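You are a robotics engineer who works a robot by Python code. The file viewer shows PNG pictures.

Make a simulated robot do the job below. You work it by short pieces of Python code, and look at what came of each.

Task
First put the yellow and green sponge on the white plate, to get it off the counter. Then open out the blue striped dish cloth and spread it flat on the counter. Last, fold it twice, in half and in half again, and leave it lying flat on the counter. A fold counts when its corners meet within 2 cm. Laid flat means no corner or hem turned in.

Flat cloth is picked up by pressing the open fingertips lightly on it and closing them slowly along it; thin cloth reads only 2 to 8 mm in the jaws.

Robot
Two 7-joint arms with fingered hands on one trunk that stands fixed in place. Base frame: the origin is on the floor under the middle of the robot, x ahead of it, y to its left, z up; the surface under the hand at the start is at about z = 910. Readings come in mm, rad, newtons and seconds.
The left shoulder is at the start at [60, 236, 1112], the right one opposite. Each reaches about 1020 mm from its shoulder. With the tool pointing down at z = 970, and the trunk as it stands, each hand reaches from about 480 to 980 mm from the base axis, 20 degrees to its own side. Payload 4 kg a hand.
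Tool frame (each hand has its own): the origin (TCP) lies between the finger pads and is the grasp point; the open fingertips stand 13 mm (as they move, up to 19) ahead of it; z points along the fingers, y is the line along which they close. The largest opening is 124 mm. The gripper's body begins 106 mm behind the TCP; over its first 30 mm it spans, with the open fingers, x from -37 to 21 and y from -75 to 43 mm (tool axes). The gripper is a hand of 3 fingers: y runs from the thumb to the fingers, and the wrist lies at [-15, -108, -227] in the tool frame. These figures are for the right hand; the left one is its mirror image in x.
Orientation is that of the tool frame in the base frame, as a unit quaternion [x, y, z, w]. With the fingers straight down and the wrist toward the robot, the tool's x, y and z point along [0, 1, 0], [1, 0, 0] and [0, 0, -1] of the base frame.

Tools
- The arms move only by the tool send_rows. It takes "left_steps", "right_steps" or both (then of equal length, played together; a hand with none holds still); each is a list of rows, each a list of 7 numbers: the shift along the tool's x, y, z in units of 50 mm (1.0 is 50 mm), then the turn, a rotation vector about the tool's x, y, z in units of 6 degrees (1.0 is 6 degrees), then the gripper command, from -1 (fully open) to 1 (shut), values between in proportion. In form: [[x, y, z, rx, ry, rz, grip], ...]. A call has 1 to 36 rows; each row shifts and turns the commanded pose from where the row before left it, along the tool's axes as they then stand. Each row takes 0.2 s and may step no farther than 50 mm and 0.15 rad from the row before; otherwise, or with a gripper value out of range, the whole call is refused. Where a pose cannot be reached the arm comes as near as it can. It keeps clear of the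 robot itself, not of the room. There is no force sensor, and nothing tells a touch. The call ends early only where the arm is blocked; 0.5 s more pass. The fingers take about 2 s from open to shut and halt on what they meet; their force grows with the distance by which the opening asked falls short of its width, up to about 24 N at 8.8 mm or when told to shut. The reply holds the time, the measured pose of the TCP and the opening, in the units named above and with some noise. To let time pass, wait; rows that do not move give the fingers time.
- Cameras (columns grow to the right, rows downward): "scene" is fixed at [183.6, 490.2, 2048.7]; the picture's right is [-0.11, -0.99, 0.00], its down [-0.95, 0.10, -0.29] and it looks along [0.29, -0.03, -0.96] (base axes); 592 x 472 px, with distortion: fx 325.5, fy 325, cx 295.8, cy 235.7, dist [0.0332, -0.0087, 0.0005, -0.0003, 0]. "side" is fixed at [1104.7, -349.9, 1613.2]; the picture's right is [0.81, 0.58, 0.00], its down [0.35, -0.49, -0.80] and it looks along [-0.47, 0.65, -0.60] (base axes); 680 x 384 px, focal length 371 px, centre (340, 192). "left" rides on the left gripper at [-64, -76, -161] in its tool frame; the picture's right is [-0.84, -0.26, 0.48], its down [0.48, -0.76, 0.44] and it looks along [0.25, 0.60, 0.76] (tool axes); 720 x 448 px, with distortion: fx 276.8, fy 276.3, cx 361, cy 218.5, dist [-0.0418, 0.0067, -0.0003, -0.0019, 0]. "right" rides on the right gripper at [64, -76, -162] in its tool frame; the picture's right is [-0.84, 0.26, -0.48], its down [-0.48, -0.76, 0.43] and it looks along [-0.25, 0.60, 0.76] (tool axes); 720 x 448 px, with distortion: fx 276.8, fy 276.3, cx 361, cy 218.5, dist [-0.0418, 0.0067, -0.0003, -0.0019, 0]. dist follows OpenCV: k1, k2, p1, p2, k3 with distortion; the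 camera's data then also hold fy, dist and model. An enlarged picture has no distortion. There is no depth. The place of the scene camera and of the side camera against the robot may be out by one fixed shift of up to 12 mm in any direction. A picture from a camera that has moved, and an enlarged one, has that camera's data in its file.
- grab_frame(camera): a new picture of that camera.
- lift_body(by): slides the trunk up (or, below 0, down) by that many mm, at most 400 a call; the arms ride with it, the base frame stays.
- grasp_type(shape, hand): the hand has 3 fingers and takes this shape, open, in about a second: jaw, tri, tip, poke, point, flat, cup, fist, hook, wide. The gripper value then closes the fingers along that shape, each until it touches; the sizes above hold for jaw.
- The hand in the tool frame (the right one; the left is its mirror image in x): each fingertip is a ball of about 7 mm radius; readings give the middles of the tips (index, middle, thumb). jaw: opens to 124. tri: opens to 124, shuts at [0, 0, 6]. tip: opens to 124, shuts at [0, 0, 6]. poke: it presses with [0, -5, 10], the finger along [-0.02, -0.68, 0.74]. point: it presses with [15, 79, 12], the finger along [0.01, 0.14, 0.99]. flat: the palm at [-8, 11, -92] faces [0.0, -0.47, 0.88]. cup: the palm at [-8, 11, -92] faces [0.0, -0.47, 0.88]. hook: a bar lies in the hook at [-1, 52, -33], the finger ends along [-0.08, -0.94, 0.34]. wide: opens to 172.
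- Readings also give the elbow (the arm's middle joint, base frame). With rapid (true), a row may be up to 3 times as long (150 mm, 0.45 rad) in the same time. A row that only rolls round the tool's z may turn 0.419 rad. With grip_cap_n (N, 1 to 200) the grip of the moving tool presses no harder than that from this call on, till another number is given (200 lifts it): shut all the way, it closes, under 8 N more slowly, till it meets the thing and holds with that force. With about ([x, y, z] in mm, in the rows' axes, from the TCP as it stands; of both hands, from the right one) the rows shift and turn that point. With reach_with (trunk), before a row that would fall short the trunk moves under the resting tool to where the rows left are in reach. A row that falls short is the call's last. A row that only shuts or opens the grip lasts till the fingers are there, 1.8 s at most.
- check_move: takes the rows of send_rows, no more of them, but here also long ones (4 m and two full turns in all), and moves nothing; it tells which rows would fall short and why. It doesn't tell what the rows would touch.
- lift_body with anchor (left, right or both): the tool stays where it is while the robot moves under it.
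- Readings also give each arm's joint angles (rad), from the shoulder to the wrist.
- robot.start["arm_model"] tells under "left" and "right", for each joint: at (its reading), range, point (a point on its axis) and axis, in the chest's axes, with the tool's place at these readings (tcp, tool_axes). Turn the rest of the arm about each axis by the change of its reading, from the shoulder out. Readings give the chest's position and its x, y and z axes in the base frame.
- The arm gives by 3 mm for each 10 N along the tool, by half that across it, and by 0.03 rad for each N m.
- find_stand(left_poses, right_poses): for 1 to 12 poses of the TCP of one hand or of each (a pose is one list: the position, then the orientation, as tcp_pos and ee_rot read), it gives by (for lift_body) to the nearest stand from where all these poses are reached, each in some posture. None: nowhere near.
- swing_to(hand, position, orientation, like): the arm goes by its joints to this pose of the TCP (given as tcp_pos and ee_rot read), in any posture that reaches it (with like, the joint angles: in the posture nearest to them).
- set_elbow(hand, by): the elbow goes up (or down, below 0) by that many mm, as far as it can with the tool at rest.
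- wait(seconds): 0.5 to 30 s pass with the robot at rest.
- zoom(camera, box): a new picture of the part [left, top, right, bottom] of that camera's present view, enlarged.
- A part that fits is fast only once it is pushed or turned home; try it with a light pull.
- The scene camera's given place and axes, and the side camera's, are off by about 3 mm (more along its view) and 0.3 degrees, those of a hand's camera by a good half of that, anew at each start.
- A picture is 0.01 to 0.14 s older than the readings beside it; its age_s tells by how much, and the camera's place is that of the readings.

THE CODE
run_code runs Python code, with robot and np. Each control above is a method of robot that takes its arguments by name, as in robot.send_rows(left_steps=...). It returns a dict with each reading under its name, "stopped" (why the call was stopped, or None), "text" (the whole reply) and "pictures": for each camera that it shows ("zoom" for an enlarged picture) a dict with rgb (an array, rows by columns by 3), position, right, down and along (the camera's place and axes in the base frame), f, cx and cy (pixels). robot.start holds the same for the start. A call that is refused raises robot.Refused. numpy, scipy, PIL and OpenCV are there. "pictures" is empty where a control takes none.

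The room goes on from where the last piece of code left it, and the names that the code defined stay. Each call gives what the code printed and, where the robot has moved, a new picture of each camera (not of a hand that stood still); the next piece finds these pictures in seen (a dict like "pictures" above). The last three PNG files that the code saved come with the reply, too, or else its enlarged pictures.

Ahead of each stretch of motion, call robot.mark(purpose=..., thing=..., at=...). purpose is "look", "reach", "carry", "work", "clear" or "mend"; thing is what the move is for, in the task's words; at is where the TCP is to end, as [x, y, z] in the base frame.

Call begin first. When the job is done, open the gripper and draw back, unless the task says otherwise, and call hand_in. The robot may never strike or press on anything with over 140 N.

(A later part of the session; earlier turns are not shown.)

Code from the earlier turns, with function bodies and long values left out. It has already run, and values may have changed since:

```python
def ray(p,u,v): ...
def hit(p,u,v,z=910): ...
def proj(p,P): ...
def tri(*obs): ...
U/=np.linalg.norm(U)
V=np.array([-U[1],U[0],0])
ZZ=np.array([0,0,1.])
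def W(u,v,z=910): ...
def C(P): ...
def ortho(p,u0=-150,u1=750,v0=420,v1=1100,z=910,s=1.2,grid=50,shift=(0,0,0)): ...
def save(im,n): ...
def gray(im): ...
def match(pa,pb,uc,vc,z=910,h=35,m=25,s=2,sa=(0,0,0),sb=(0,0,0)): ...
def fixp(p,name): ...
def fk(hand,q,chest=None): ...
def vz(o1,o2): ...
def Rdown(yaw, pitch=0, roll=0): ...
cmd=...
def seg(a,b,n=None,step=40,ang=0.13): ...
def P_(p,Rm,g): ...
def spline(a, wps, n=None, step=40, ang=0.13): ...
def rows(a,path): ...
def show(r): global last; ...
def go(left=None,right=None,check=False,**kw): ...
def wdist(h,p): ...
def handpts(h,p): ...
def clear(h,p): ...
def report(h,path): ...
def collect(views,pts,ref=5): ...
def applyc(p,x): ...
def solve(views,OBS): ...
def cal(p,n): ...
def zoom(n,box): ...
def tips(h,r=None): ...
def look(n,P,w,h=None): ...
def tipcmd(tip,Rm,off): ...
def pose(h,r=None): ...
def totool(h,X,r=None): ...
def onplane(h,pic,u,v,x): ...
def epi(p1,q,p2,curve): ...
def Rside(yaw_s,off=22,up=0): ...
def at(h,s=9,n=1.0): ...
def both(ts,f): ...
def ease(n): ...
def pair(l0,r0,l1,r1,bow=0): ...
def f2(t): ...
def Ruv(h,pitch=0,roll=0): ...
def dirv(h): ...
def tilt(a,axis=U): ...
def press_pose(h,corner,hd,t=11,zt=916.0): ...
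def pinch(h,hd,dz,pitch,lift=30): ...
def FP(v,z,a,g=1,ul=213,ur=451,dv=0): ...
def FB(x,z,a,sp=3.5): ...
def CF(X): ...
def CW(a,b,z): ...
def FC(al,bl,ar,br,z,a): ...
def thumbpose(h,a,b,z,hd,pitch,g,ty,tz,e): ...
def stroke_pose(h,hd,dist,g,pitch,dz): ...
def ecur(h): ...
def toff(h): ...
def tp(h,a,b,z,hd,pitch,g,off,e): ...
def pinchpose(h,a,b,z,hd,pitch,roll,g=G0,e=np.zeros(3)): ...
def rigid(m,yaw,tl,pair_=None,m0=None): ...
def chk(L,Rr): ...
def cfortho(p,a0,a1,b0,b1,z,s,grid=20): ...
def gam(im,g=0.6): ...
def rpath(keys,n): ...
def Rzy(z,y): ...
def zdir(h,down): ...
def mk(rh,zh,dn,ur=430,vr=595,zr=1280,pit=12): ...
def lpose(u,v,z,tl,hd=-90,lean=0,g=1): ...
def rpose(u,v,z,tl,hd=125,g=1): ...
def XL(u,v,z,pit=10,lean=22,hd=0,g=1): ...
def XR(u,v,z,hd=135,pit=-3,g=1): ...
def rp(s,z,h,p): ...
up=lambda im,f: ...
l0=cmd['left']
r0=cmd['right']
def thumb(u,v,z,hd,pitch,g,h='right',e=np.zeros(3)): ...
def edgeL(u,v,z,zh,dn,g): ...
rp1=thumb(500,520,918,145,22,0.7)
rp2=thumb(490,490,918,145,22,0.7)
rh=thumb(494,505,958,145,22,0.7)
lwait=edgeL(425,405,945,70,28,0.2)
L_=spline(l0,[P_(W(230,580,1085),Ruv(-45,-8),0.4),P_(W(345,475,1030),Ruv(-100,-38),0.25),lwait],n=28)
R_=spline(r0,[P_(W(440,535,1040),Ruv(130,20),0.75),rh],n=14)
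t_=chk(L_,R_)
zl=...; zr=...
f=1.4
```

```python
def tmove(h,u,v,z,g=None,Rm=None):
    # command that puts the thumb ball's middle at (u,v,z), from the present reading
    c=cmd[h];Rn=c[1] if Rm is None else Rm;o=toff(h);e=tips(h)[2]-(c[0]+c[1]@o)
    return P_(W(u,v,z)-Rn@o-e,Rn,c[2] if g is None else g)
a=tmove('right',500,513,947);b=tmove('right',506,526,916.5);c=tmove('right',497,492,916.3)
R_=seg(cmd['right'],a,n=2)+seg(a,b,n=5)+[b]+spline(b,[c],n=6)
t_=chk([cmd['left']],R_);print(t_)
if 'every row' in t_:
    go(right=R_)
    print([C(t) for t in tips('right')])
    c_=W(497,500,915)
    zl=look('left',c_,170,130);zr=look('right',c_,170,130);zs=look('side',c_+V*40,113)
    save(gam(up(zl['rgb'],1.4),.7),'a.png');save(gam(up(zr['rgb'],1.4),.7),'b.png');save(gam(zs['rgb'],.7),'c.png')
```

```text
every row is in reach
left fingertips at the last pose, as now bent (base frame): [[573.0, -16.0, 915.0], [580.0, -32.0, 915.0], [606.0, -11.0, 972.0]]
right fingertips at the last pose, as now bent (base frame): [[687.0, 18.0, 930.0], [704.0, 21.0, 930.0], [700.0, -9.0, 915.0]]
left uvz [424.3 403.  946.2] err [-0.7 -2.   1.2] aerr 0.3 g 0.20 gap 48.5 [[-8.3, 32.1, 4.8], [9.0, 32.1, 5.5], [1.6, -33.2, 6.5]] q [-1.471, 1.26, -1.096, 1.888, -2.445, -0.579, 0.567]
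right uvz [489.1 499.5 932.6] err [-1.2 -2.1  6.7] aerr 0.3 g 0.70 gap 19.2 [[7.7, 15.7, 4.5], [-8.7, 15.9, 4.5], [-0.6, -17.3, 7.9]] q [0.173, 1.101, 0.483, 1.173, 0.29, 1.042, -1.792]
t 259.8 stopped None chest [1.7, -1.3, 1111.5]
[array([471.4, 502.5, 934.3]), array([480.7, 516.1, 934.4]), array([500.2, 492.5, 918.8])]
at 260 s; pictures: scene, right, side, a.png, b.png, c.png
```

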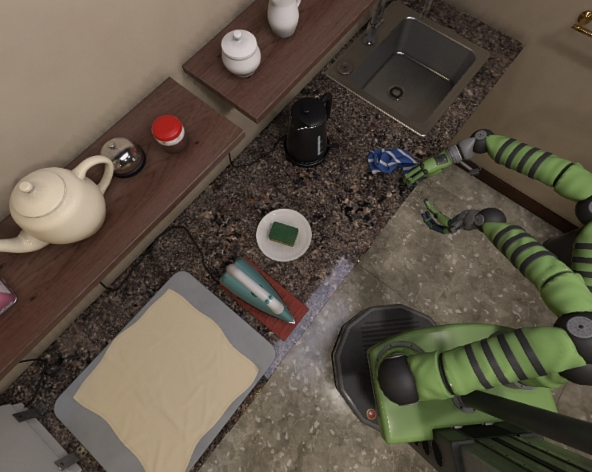

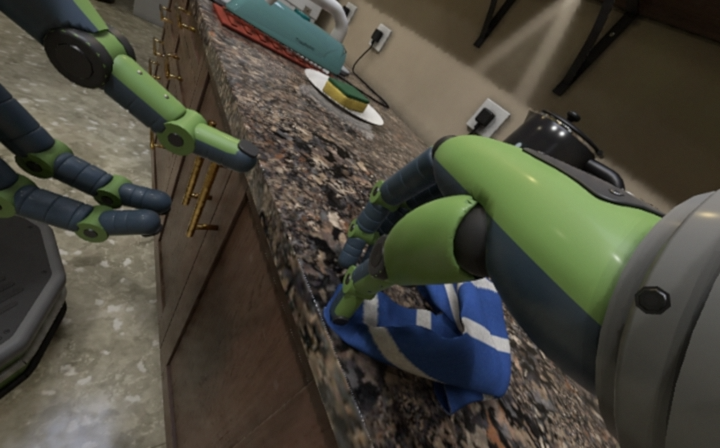

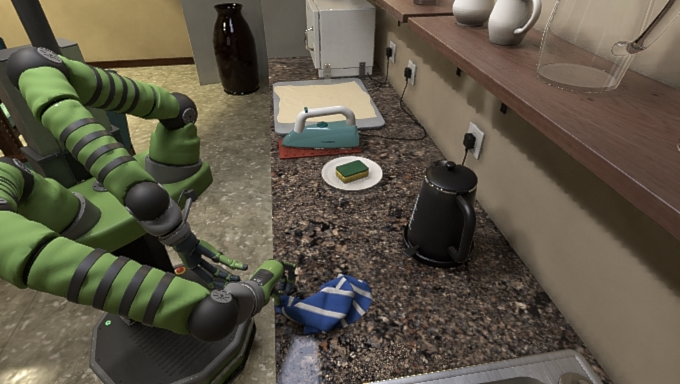

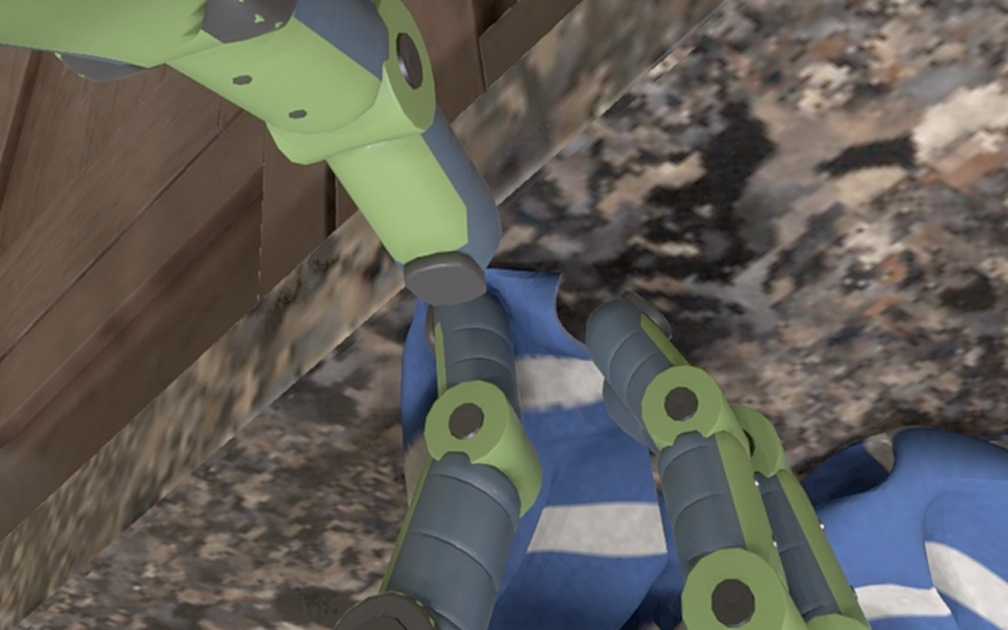

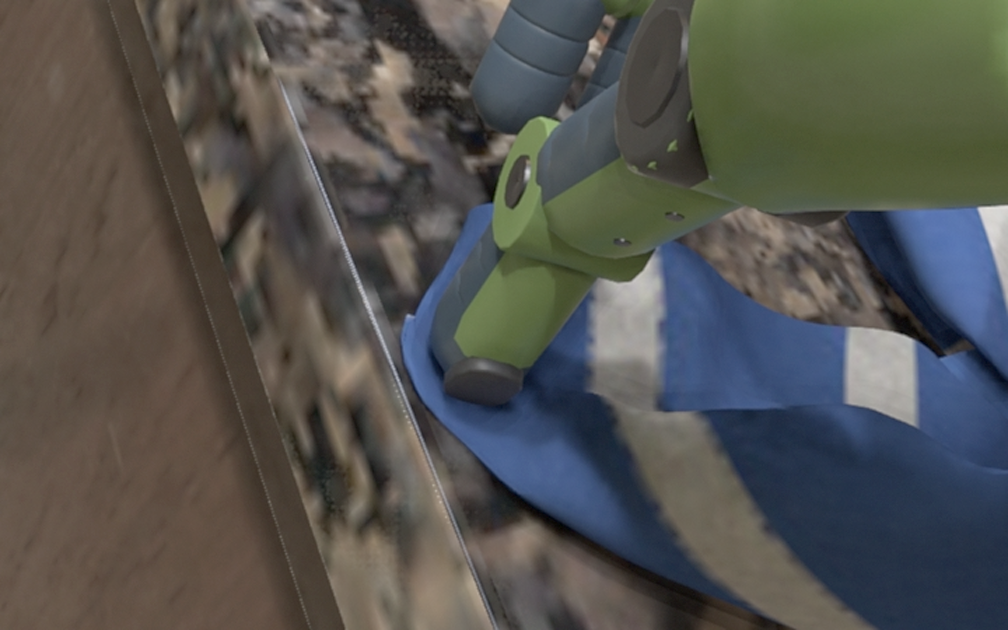

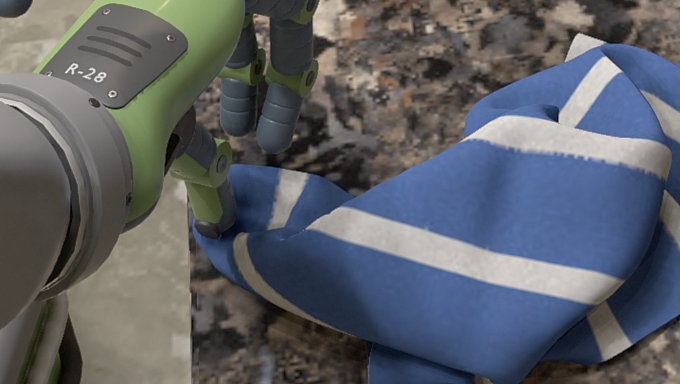

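```python
a=tmove('right',500,497,940);a2=tmove('right',503,524,946);b=tmove('right',503,531,920.5);c=tmove('right',497,492.5,920.5)
e3=np.array([0,0,0.])
# the present reading holds about 3.7 mm of press; aim the press 1 mm lighter
for p in(a,a2): p[0][2]+=3.7
b[0][2]=c[0][2]=cmd['right'][0][2]+0.7
R_=spline(cmd['right'],[a,a2,b],n=10)+[b]+spline(b,[c],n=6)
t_=chk([cmd['left']],R_);print(t_.split('\n')[0])
if 'every row' in t_:
    go(right=R_)
    print([C(t) for t in tips('right')])
    c_=W(495,480,905)
    zl=look('left',c_,170,130);zr=look('right',c_,190,150);zs=look('scene',c_+V*40,100)
    save(gam(up(zl['rgb'],1.4),.7),'a.png');save(gam(up(zr['rgb'],1.4),.7),'b.png');save(gam(zs['rgb'],.7),'c.png')
```

```text
every row is in reach
left uvz [424.4 403.  946.3] err [-0.6 -2.   1.3] aerr 0.3 g 0.20 gap 48.5 [[-8.3, 32.1, 4.8], [9.0, 32.1, 5.5], [1.6, -33.2, 6.5]] q [-1.473, 1.26, -1.096, 1.888, -2.445, -0.579, 0.567]
right uvz [485.2 500.3 931.1] err [-1.9 -1.2  4.5] aerr 0.3 g 0.70 gap 19.2 [[7.7, 15.7, 4.5], [-8.7, 15.9, 4.5], [-0.6, -17.3, 7.9]] q [0.176, 1.101, 0.494, 1.183, 0.281, 1.03, -1.787]
t 263.8 stopped None chest [1.8, -1.4, 1111.5]
[array([467.4, 503.3, 932.8]), array([476.7, 516.9, 933. ]), array([496.2, 493.4, 917.3])]
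at 264 s; pictures: scene, right, side, a.png, b.png, c.png
```

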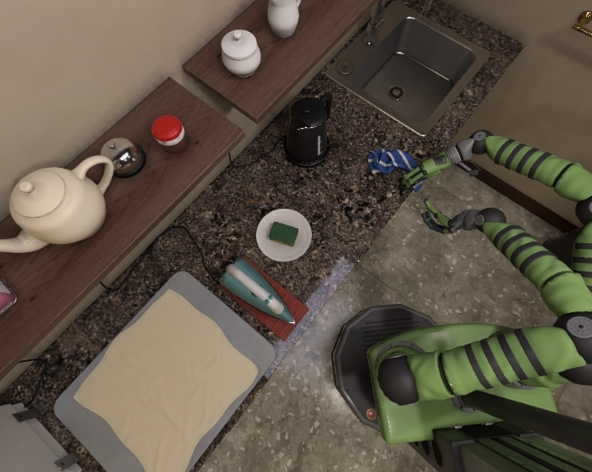

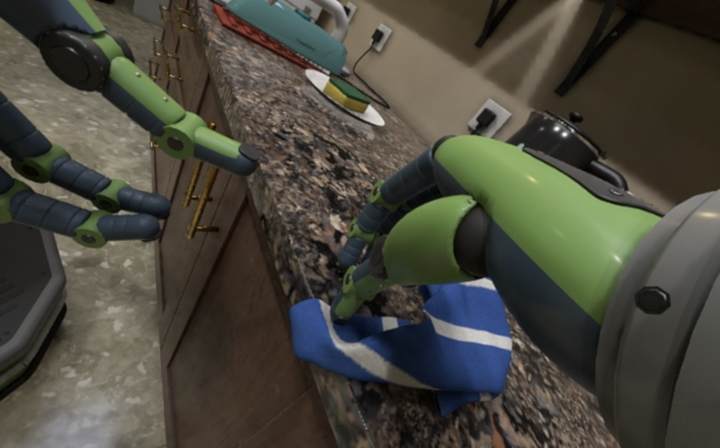

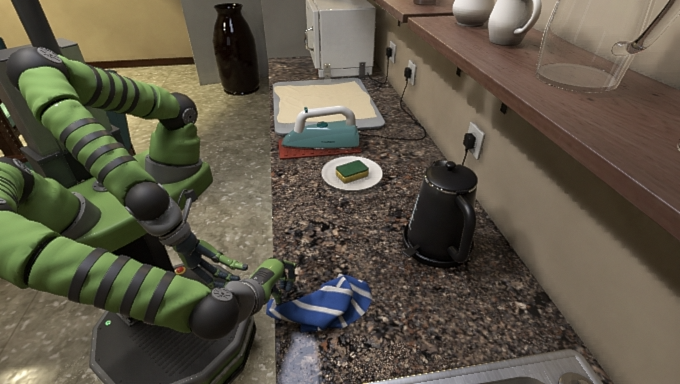

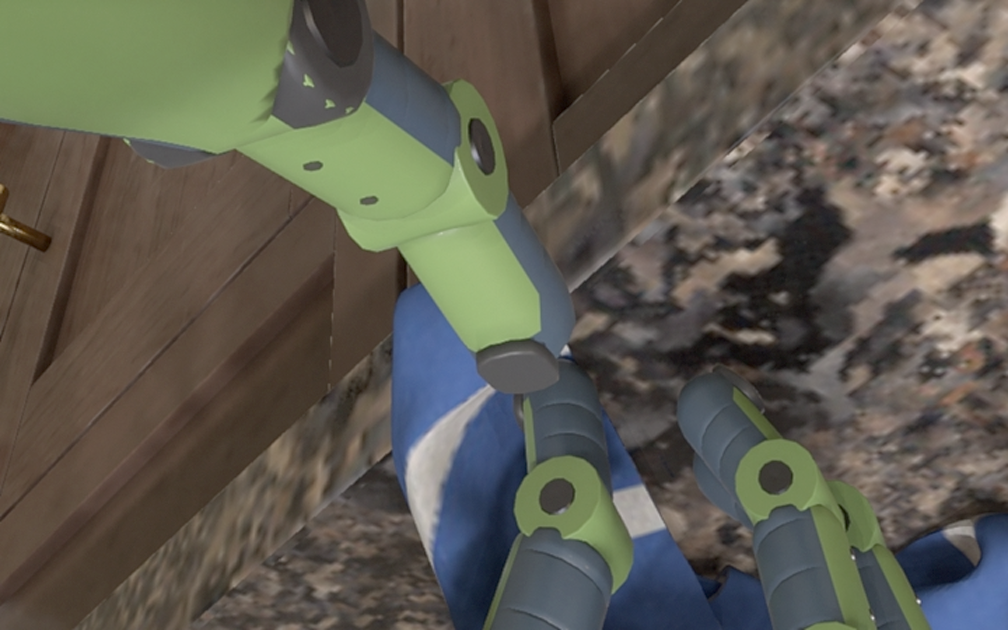

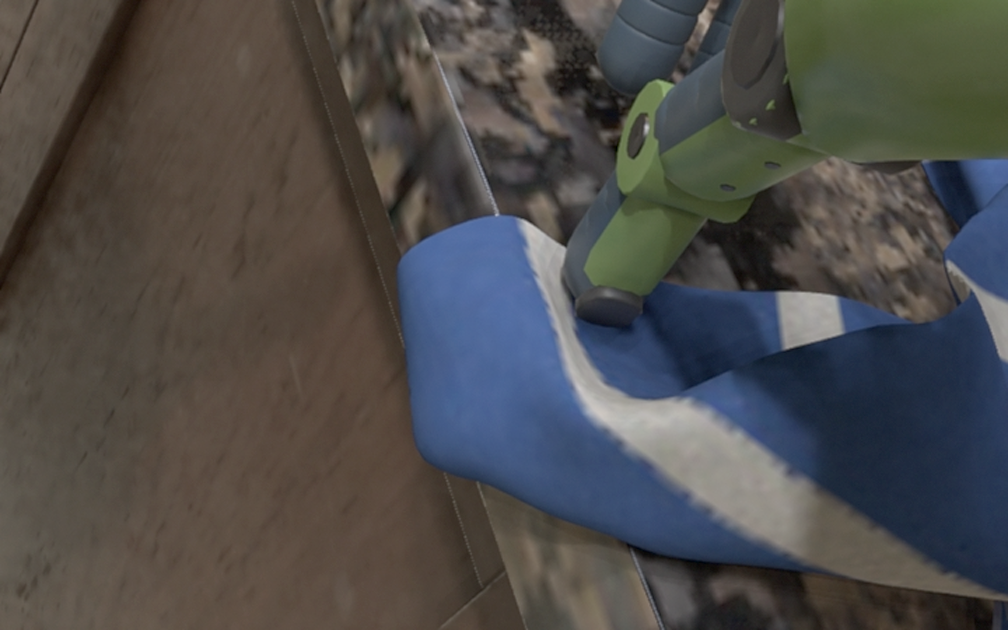

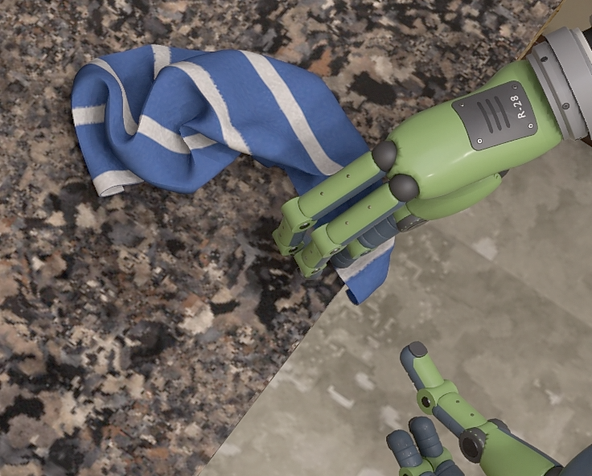

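```python
c_=W(497,465,912)
zc=look('scene',c_,40);zs=look('side',c_,70);zr=look('right',c_,130,110);zl=look('left',c_,90,70)
save(gam(up(zc['rgb'],1.4),.6),'a.png');save(gam(up(zs['rgb'],1.4),.6),'b.png');save(gam(np.hstack([zl['rgb'],zr['rgb']]),.6),'c.png')
print(C(zr['position']),C(zl['position']))
```

```text
[ 555.7  372.4 1051.7] [ 327.2  325.1 1091.5]
at 264 s; pictures: a.png, b.png, c.png
```

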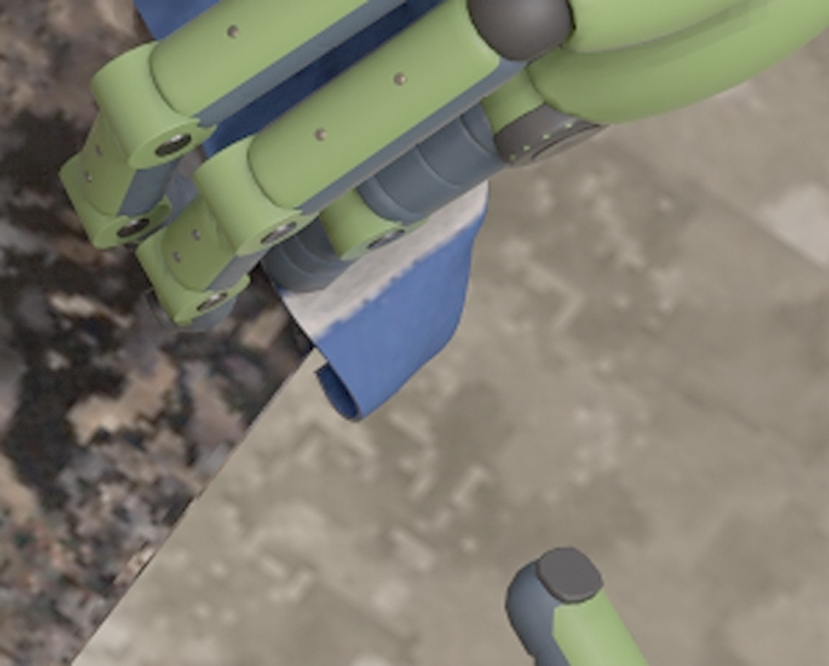

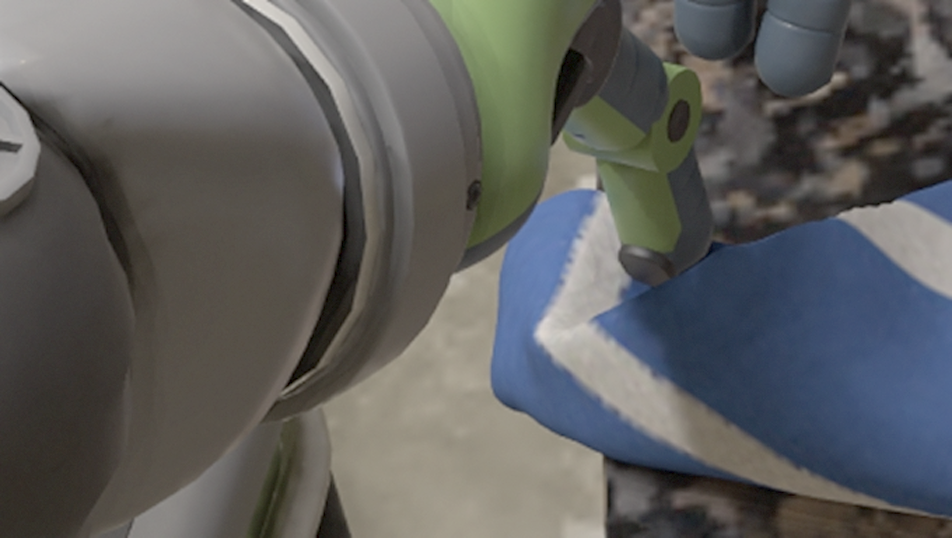

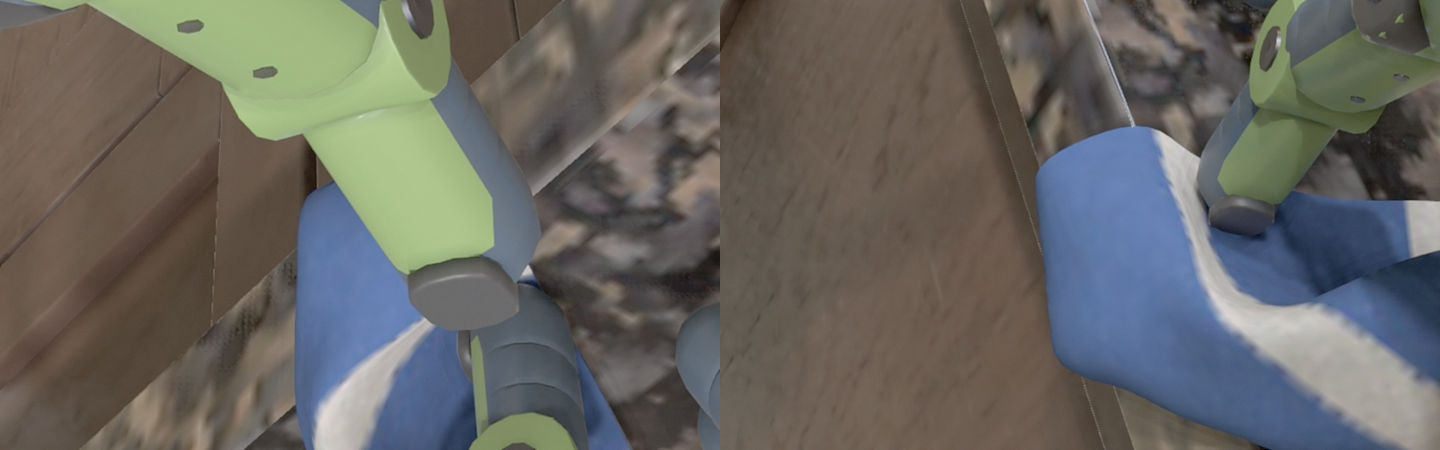

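```python
f=1.4
for n,o in dict(stripeF=((zc,316/f,343/f),(zr,431,129),(zs,602/f,192/f)),fold=((zc,357/f,420/f),(zr,317,180)),foldR=((zc,455/f,335/f),(zr,338,358),(zs,496/f,395/f))).items():
    X,e=tri(*o);print(n,C(X),e)
for z in(895,900,905,910,915): print(z,C(hit(zc,316/f,374/f,z)),C(hit(zc,330/f,403/f,z)))
print(C(hit(zc,300/f,365/f,910)),C(hit(zc,100/f,630/f,910)))
save(gam(up(zc['rgb'][220:330,190:320],6),.6),'a.png')
```

```text
stripeF [483.5 482.5 912.7] [1.3, 0.3, 1.6]
fold [483.2 466.8 900.5] [0.1, 0.1]
foldR [510.1 463.2 898.1] [1.2, 0.5, 1.6]
895 [489.6 477.6 895. ] [486.3 472.4 895. ]
900 [486.5 477.7 900. ] [483.2 472.4 900. ]
905 [483.4 477.7 905. ] [480.1 472.5 905. ]
910 [480.3 477.7 910. ] [477.1 472.5 910. ]
915 [477.2 477.7 915. ] [474.  472.6 915. ]
[480. 481. 910.] [412.8 480.1 910. ]
at 264 s; pictures: a.png
```

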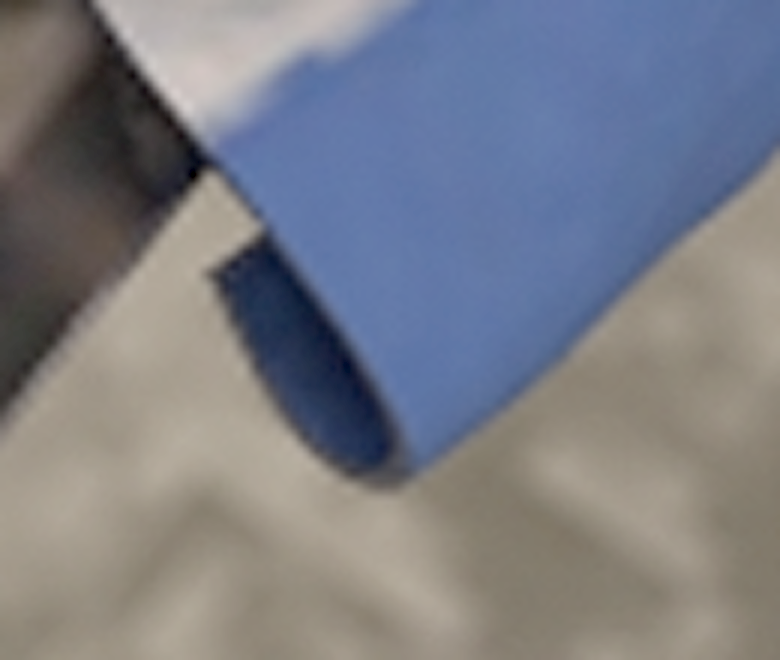

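```python
c0=cmd['right'];b=P_(c0[0]+V*21-U*5,c0[1],c0[2])
R_=spline(c0,[b],n=5)
go(right=R_)
print([C(t) for t in tips('right')])
c_=W(492,475,910)
zc=look('scene',c_,40);zs=look('side',c_,70);zr=look('right',c_,130,110);zl=look('left',c_,90,70)
save(gam(up(zc['rgb'],1.4),.6),'a.png');save(gam(up(zs['rgb'],1.4),.6),'b.png');save(gam(np.hstack([zl['rgb'],zr['rgb']]),.6),'c.png')
```

```text
left uvz [424.3 403.1 946.3] err [-0.7 -1.9  1.3] aerr 0.3 g 0.20 gap 48.5 [[-8.3, 32.1, 4.8], [9.0, 32.1, 5.5], [1.6, -33.2, 6.5]] q [-1.473, 1.26, -1.096, 1.888, -2.445, -0.579, 0.567]
right uvz [479.7 520.6 933. ] err [-2.4 -2.   6.4] aerr 0.2 g 0.70 gap 16.8 [[7.7, 15.7, 4.5], [-8.7, 15.9, 4.5], [0.5, -15.5, 8.3]] q [0.138, 1.14, 0.489, 1.115, 0.276, 1.045, -1.763]
t 265.5 stopped None chest [1.9, -1.4, 1111.5]
[array([462. , 523.6, 934.7]), array([471.3, 537.1, 934.8]), array([488.7, 513.7, 919.5])]
at 266 s; pictures: scene, right, side, a.png, b.png, c.png
```

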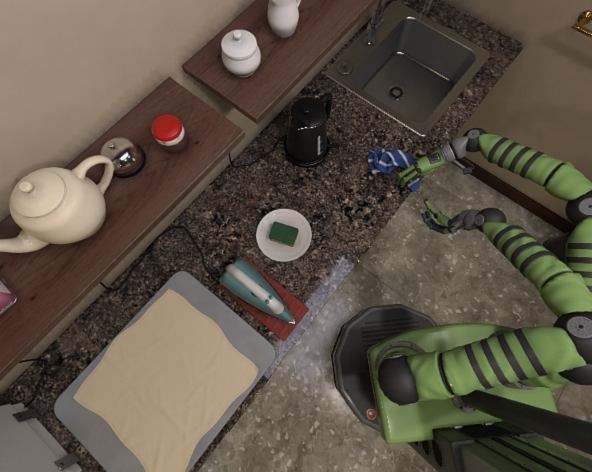

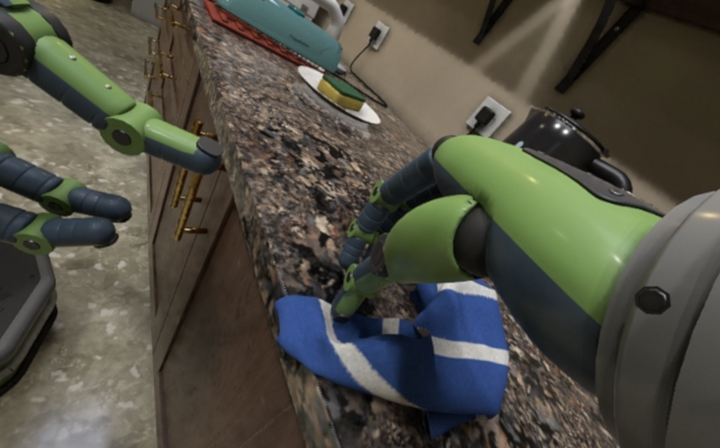

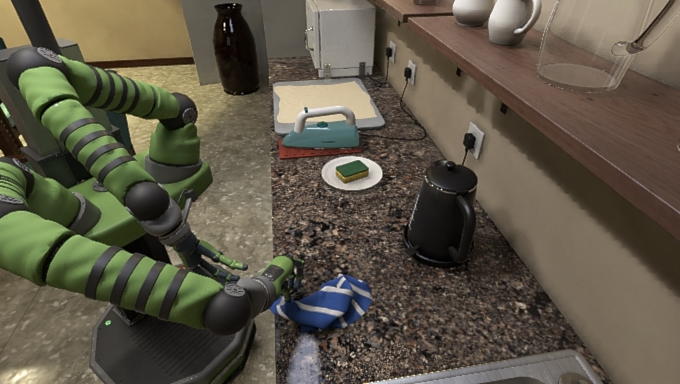

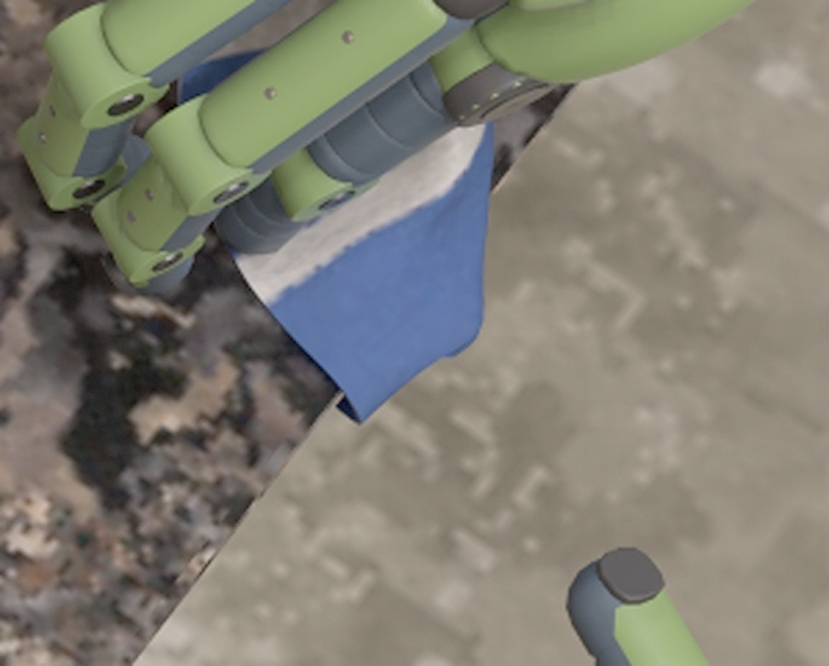

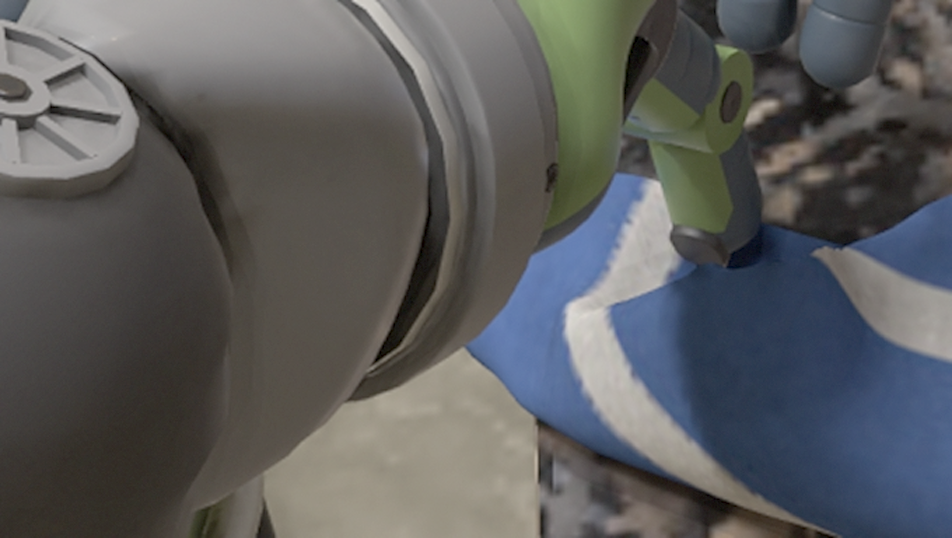

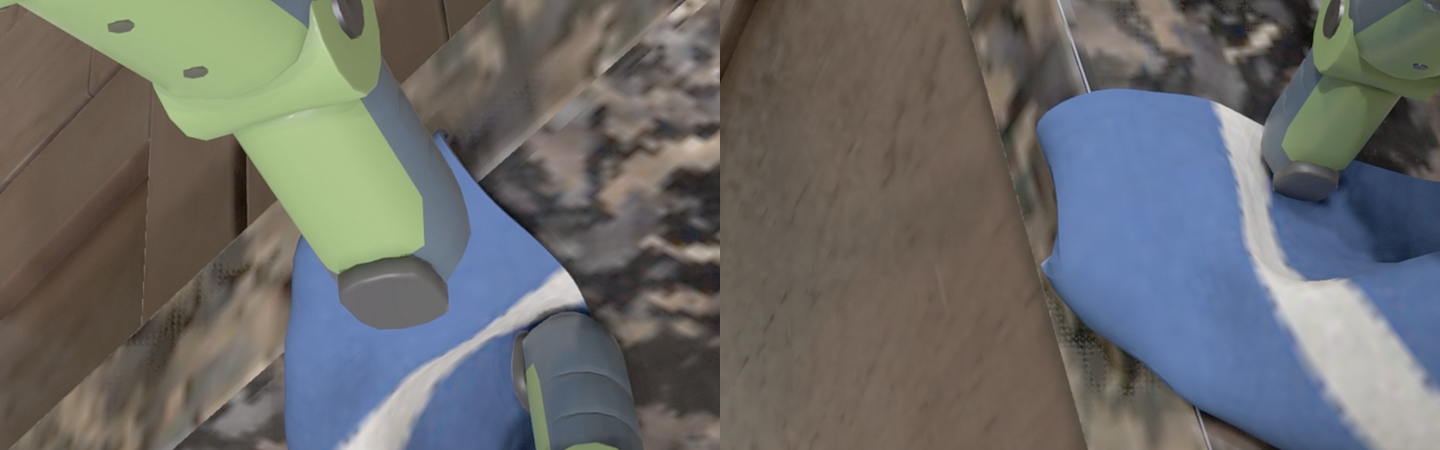

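```python
f=1.4
for n,o in dict(stripeF=((zc,268/f,305/f),(zr,490,101),(zl,561,267)),kink=((zc,359/f,422/f),(zr,318,125),(zl,440,132)),tipA=((zc,455/f,355/f),(zr,323,263)),tipB=((zc,478/f,335/f),(zr,330,285)),stripebend=((zr,565,322),(zs,566/f,310/f))).items():
    X,e=tri(*o);print(n,C(X),e)
z2=zoom('right',[255,280,335,375]);save(gam(up(z2['rgb'],1.5),.55),'a.png')
z3=look('scene',W(492,472,905),22);save(gam(z3['rgb'],.6),'b.png')
```

```text
stripeF [477.5 501.1 913.8] [0.5, 0.4, 0.7]
kink [473.3 475.2 905.3] [0.3, 0.2, 0.3]
tipA [495.  469.  906.3] [0.3, 0.3]
tipB [499.3 467.8 909.1] [0.1, 0.1]
stripebend [516.3 489.4 928. ] [2.2, 2.2]
at 266 s; pictures: a.png, b.png
```

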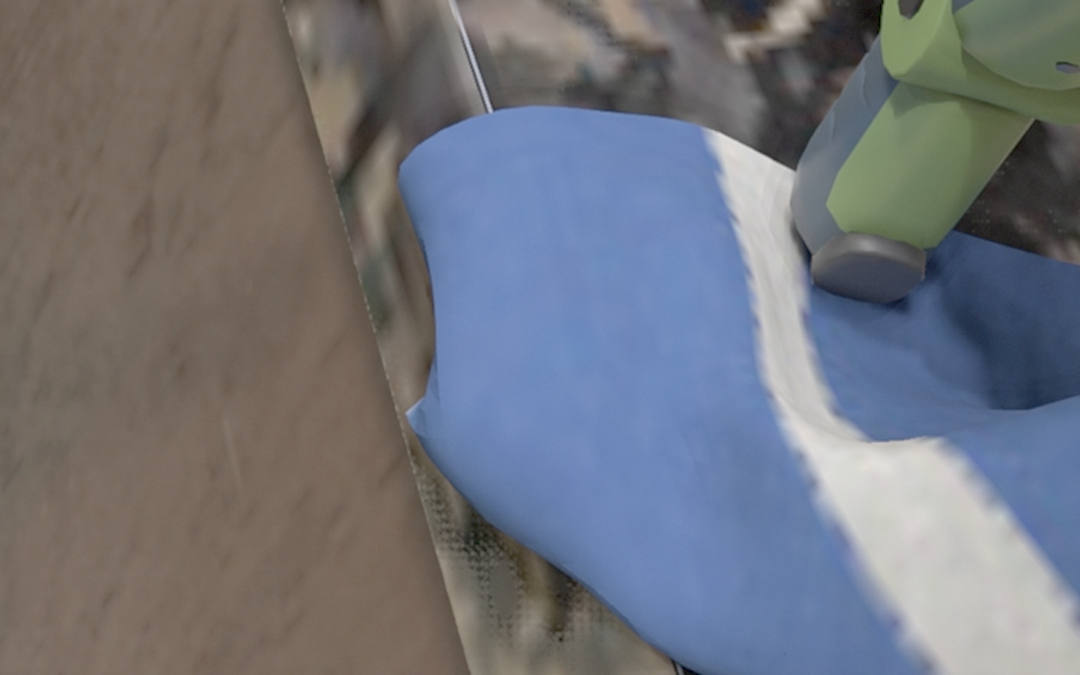

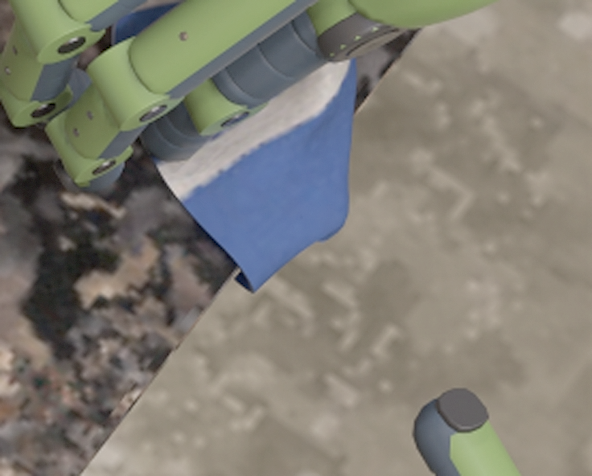

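```python
c0=cmd['right'];b=P_(c0[0]+V*17+U*2,c0[1],c0[2])
go(right=spline(c0,[b],n=5))
print([C(t) for t in tips('right')])
def views(c_,ws=(40,70,130,90)):
    global zc,zs,zr,zl
    zc=look('scene',c_,ws[0]);zs=look('side',c_,ws[1]);zr=look('right',c_,ws[2],ws[2]*0.8);zl=look('left',c_,ws[3],ws[3]*0.8)
    save(gam(up(zc['rgb'],1.4),.6),'a.png');save(gam(up(zs['rgb'],1.4),.6),'b.png');save(gam(np.hstack([zl['rgb'],zr['rgb']]),.6),'c.png')
views(W(485,487,910),(30,70,110,80))
```

```text
left uvz [424.3 403.2 946.3] err [-0.7 -1.8  1.3] aerr 0.3 g 0.20 gap 48.5 [[-8.3, 32.1, 4.8], [9.0, 32.1, 5.5], [1.6, -33.2, 6.5]] q [-1.473, 1.26, -1.096, 1.888, -2.445, -0.579, 0.567]
right uvz [482.5 537.1 931.1] err [-1.6 -2.5  4.5] aerr 0.2 g 0.70 gap 17.7 [[7.7, 15.7, 4.5], [-8.7, 15.9, 4.5], [0.5, -15.5, 8.3]] q [0.106, 1.182, 0.48, 1.025, 0.269, 1.082, -1.74]
t 266.9 stopped None chest [1.9, -1.4, 1111.4]
[array([464.8, 540.1, 932.8]), array([474. , 553.6, 932.9]), array([491.5, 530.2, 917.6])]
at 267 s; pictures: scene, right, side, a.png, b.png, c.png
```

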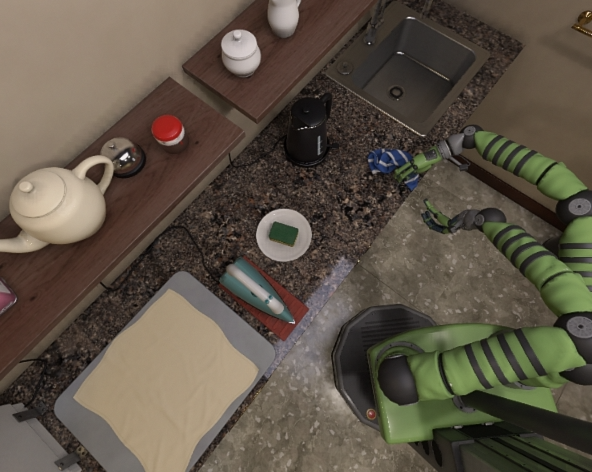

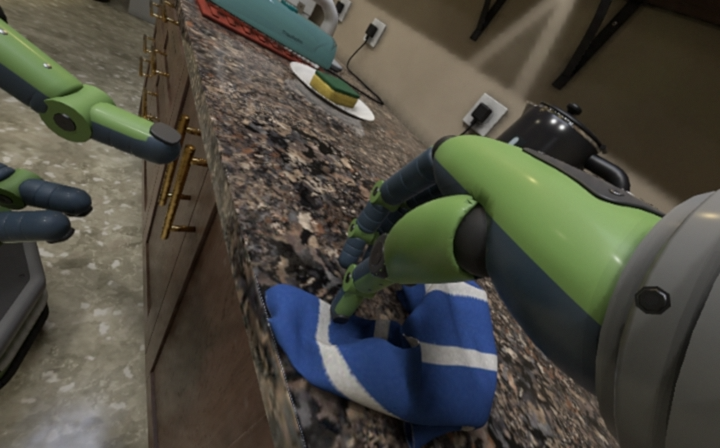

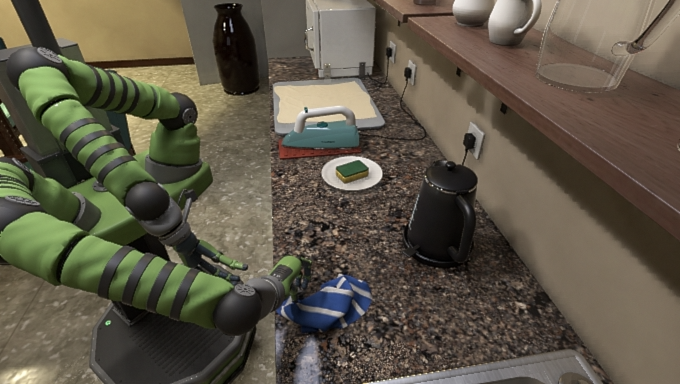

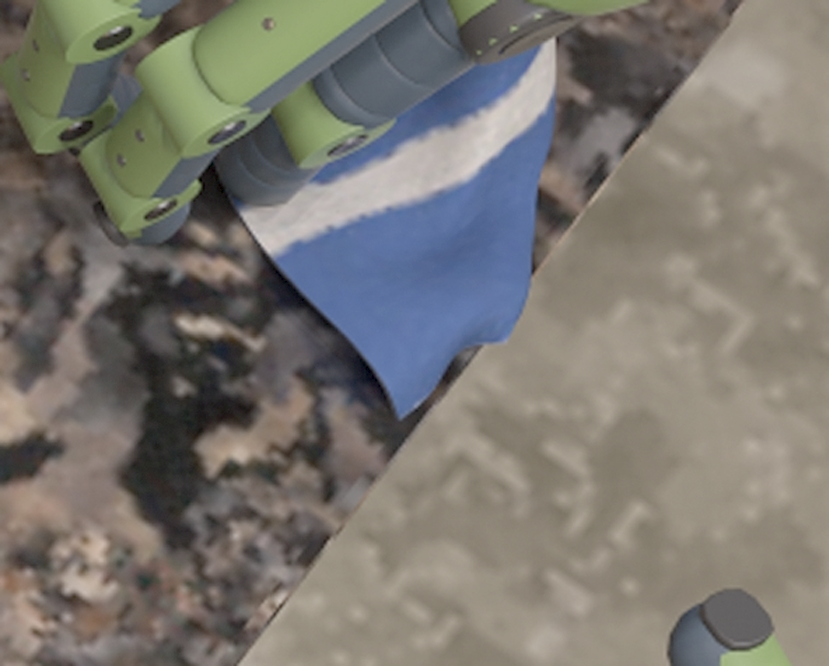

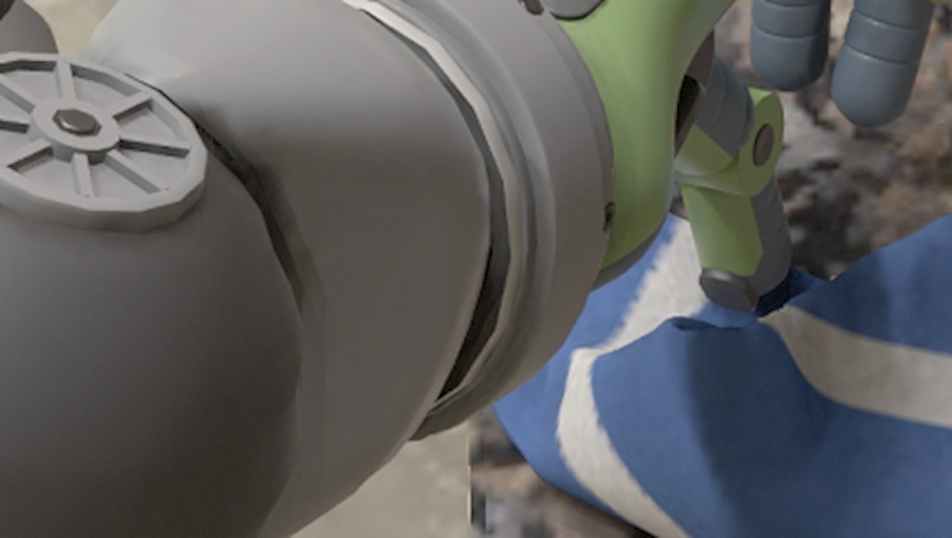

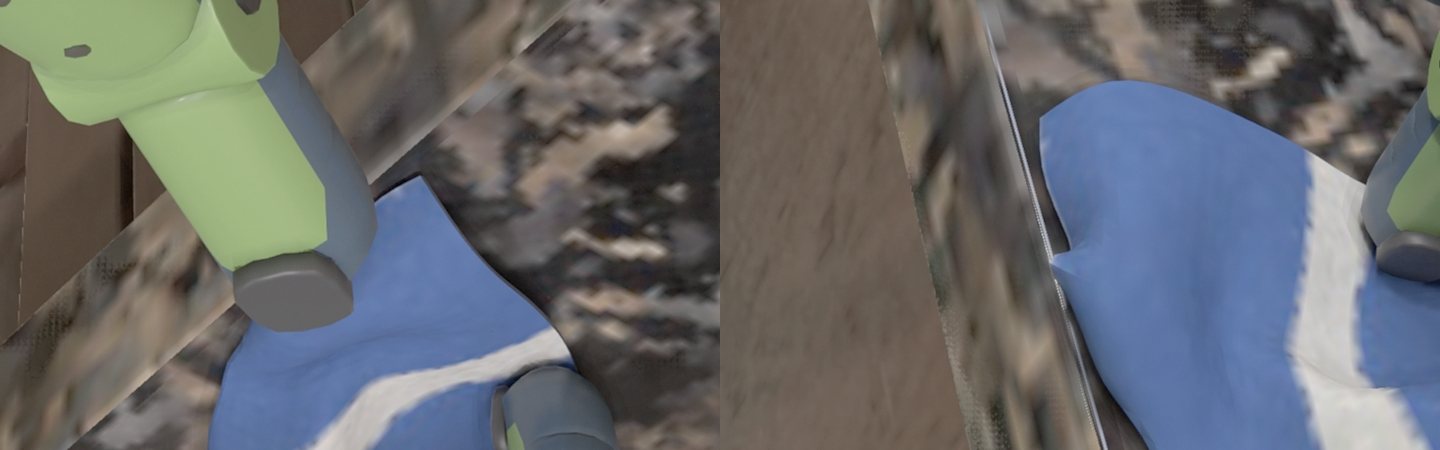

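```python
f=1.4
for n,o in dict(tip=((zc,401/f,418/f),(zr,321,119),(zl,421,175)),stripeF=((zc,270/f,260/f),(zr,587,153),(zl,553,328)),hemkink=((zc,470/f,347/f),(zr,350,248)),hem2=((zc,505/f,343/f),(zr,333,260)),stripebend=((zr,570,352),(zl,370,381))).items():
    X,e=tri(*o);print(n,C(X),e)
for q in[(365,88),(400,81),(440,86),(510,116)]:
    X,e,w_=epi(zr,q,zl,[(421,175),(450,215),(480,255),(520,293),(553,328)]);print(q,C(X),e)
```

```text
tip [470.8 484.9 911.4] [0.9, 0.8, 1.2]
stripeF [480.8 518.2 913.5] [1.3, 1.1, 1.6]
hemkink [488.5 482.7 912. ] [0.4, 0.4]
hem2 [490.9 478.7 915.1] [0.5, 0.5]
stripebend [506.1 505.6 913.6] [0.9, 0.9]
(365, 88) [470.4 488.6 915.5] [0.0, 0.0]
(400, 81) [471.1 492.1 917.4] [0.0, 0.0]
(440, 86) [472.7 496.8 918.1] [0.0, 0.0]
(510, 116) [476.6 506.4 915.8] [0.0, 0.0]
at 267 s; pictures: none, as the robot has not moved
```

```python
c0=cmd['right'];t0=C(tips('right')[2])
def rel(u,v,dz): return P_(c0[0]+U*(u-t0[0])+V*(v-t0[1])+ZZ*dz,c0[1],c0[2])
p1=rel(481,492,0);p2=rel(497,531,0);p3=rel(499,503.5,0)
R_=spline(c0,[rel(490,526,14),rel(482,496,17),p1],n=8)+[p1]+spline(p1,[rel(482,495,14),rel(495,527,17),p2],n=8)+[p2]+spline(p2,[p3],n=6)
t_=chk([cmd['left']],R_);print(t_.split('\n')[0])
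if 'every row' in t_:
    go(right=R_);print([C(t) for t in tips('right')])
    views(W(487,470,908),(30,70,120,80))
```

```text
every row is in reach
left uvz [424.3 403.1 946.1] err [-0.7 -1.9  1.1] aerr 0.3 g 0.20 gap 48.5 [[-8.3, 32.1, 4.8], [9.0, 32.1, 5.5], [1.6, -33.2, 6.5]] q [-1.473, 1.26, -1.096, 1.888, -2.445, -0.579, 0.567]
right uvz [490.  509.8 932.6] err [-1.6 -3.   6. ] aerr 0.3 g 0.70 gap 18.4 [[7.7, 15.7, 4.5], [-8.7, 15.9, 4.5], [-0.4, -16.4, 7.6]] q [0.15, 1.126, 0.471, 1.122, 0.295, 1.059, -1.784]
t 272.3 stopped None chest [1.8, -1.3, 1111.1]
[array([472.2, 512.8, 934.3]), array([481.5, 526.3, 934.5]), array([500.3, 503.1, 919.4])]
at 272 s; pictures: scene, right, side, a.png, b.png, c.png
```

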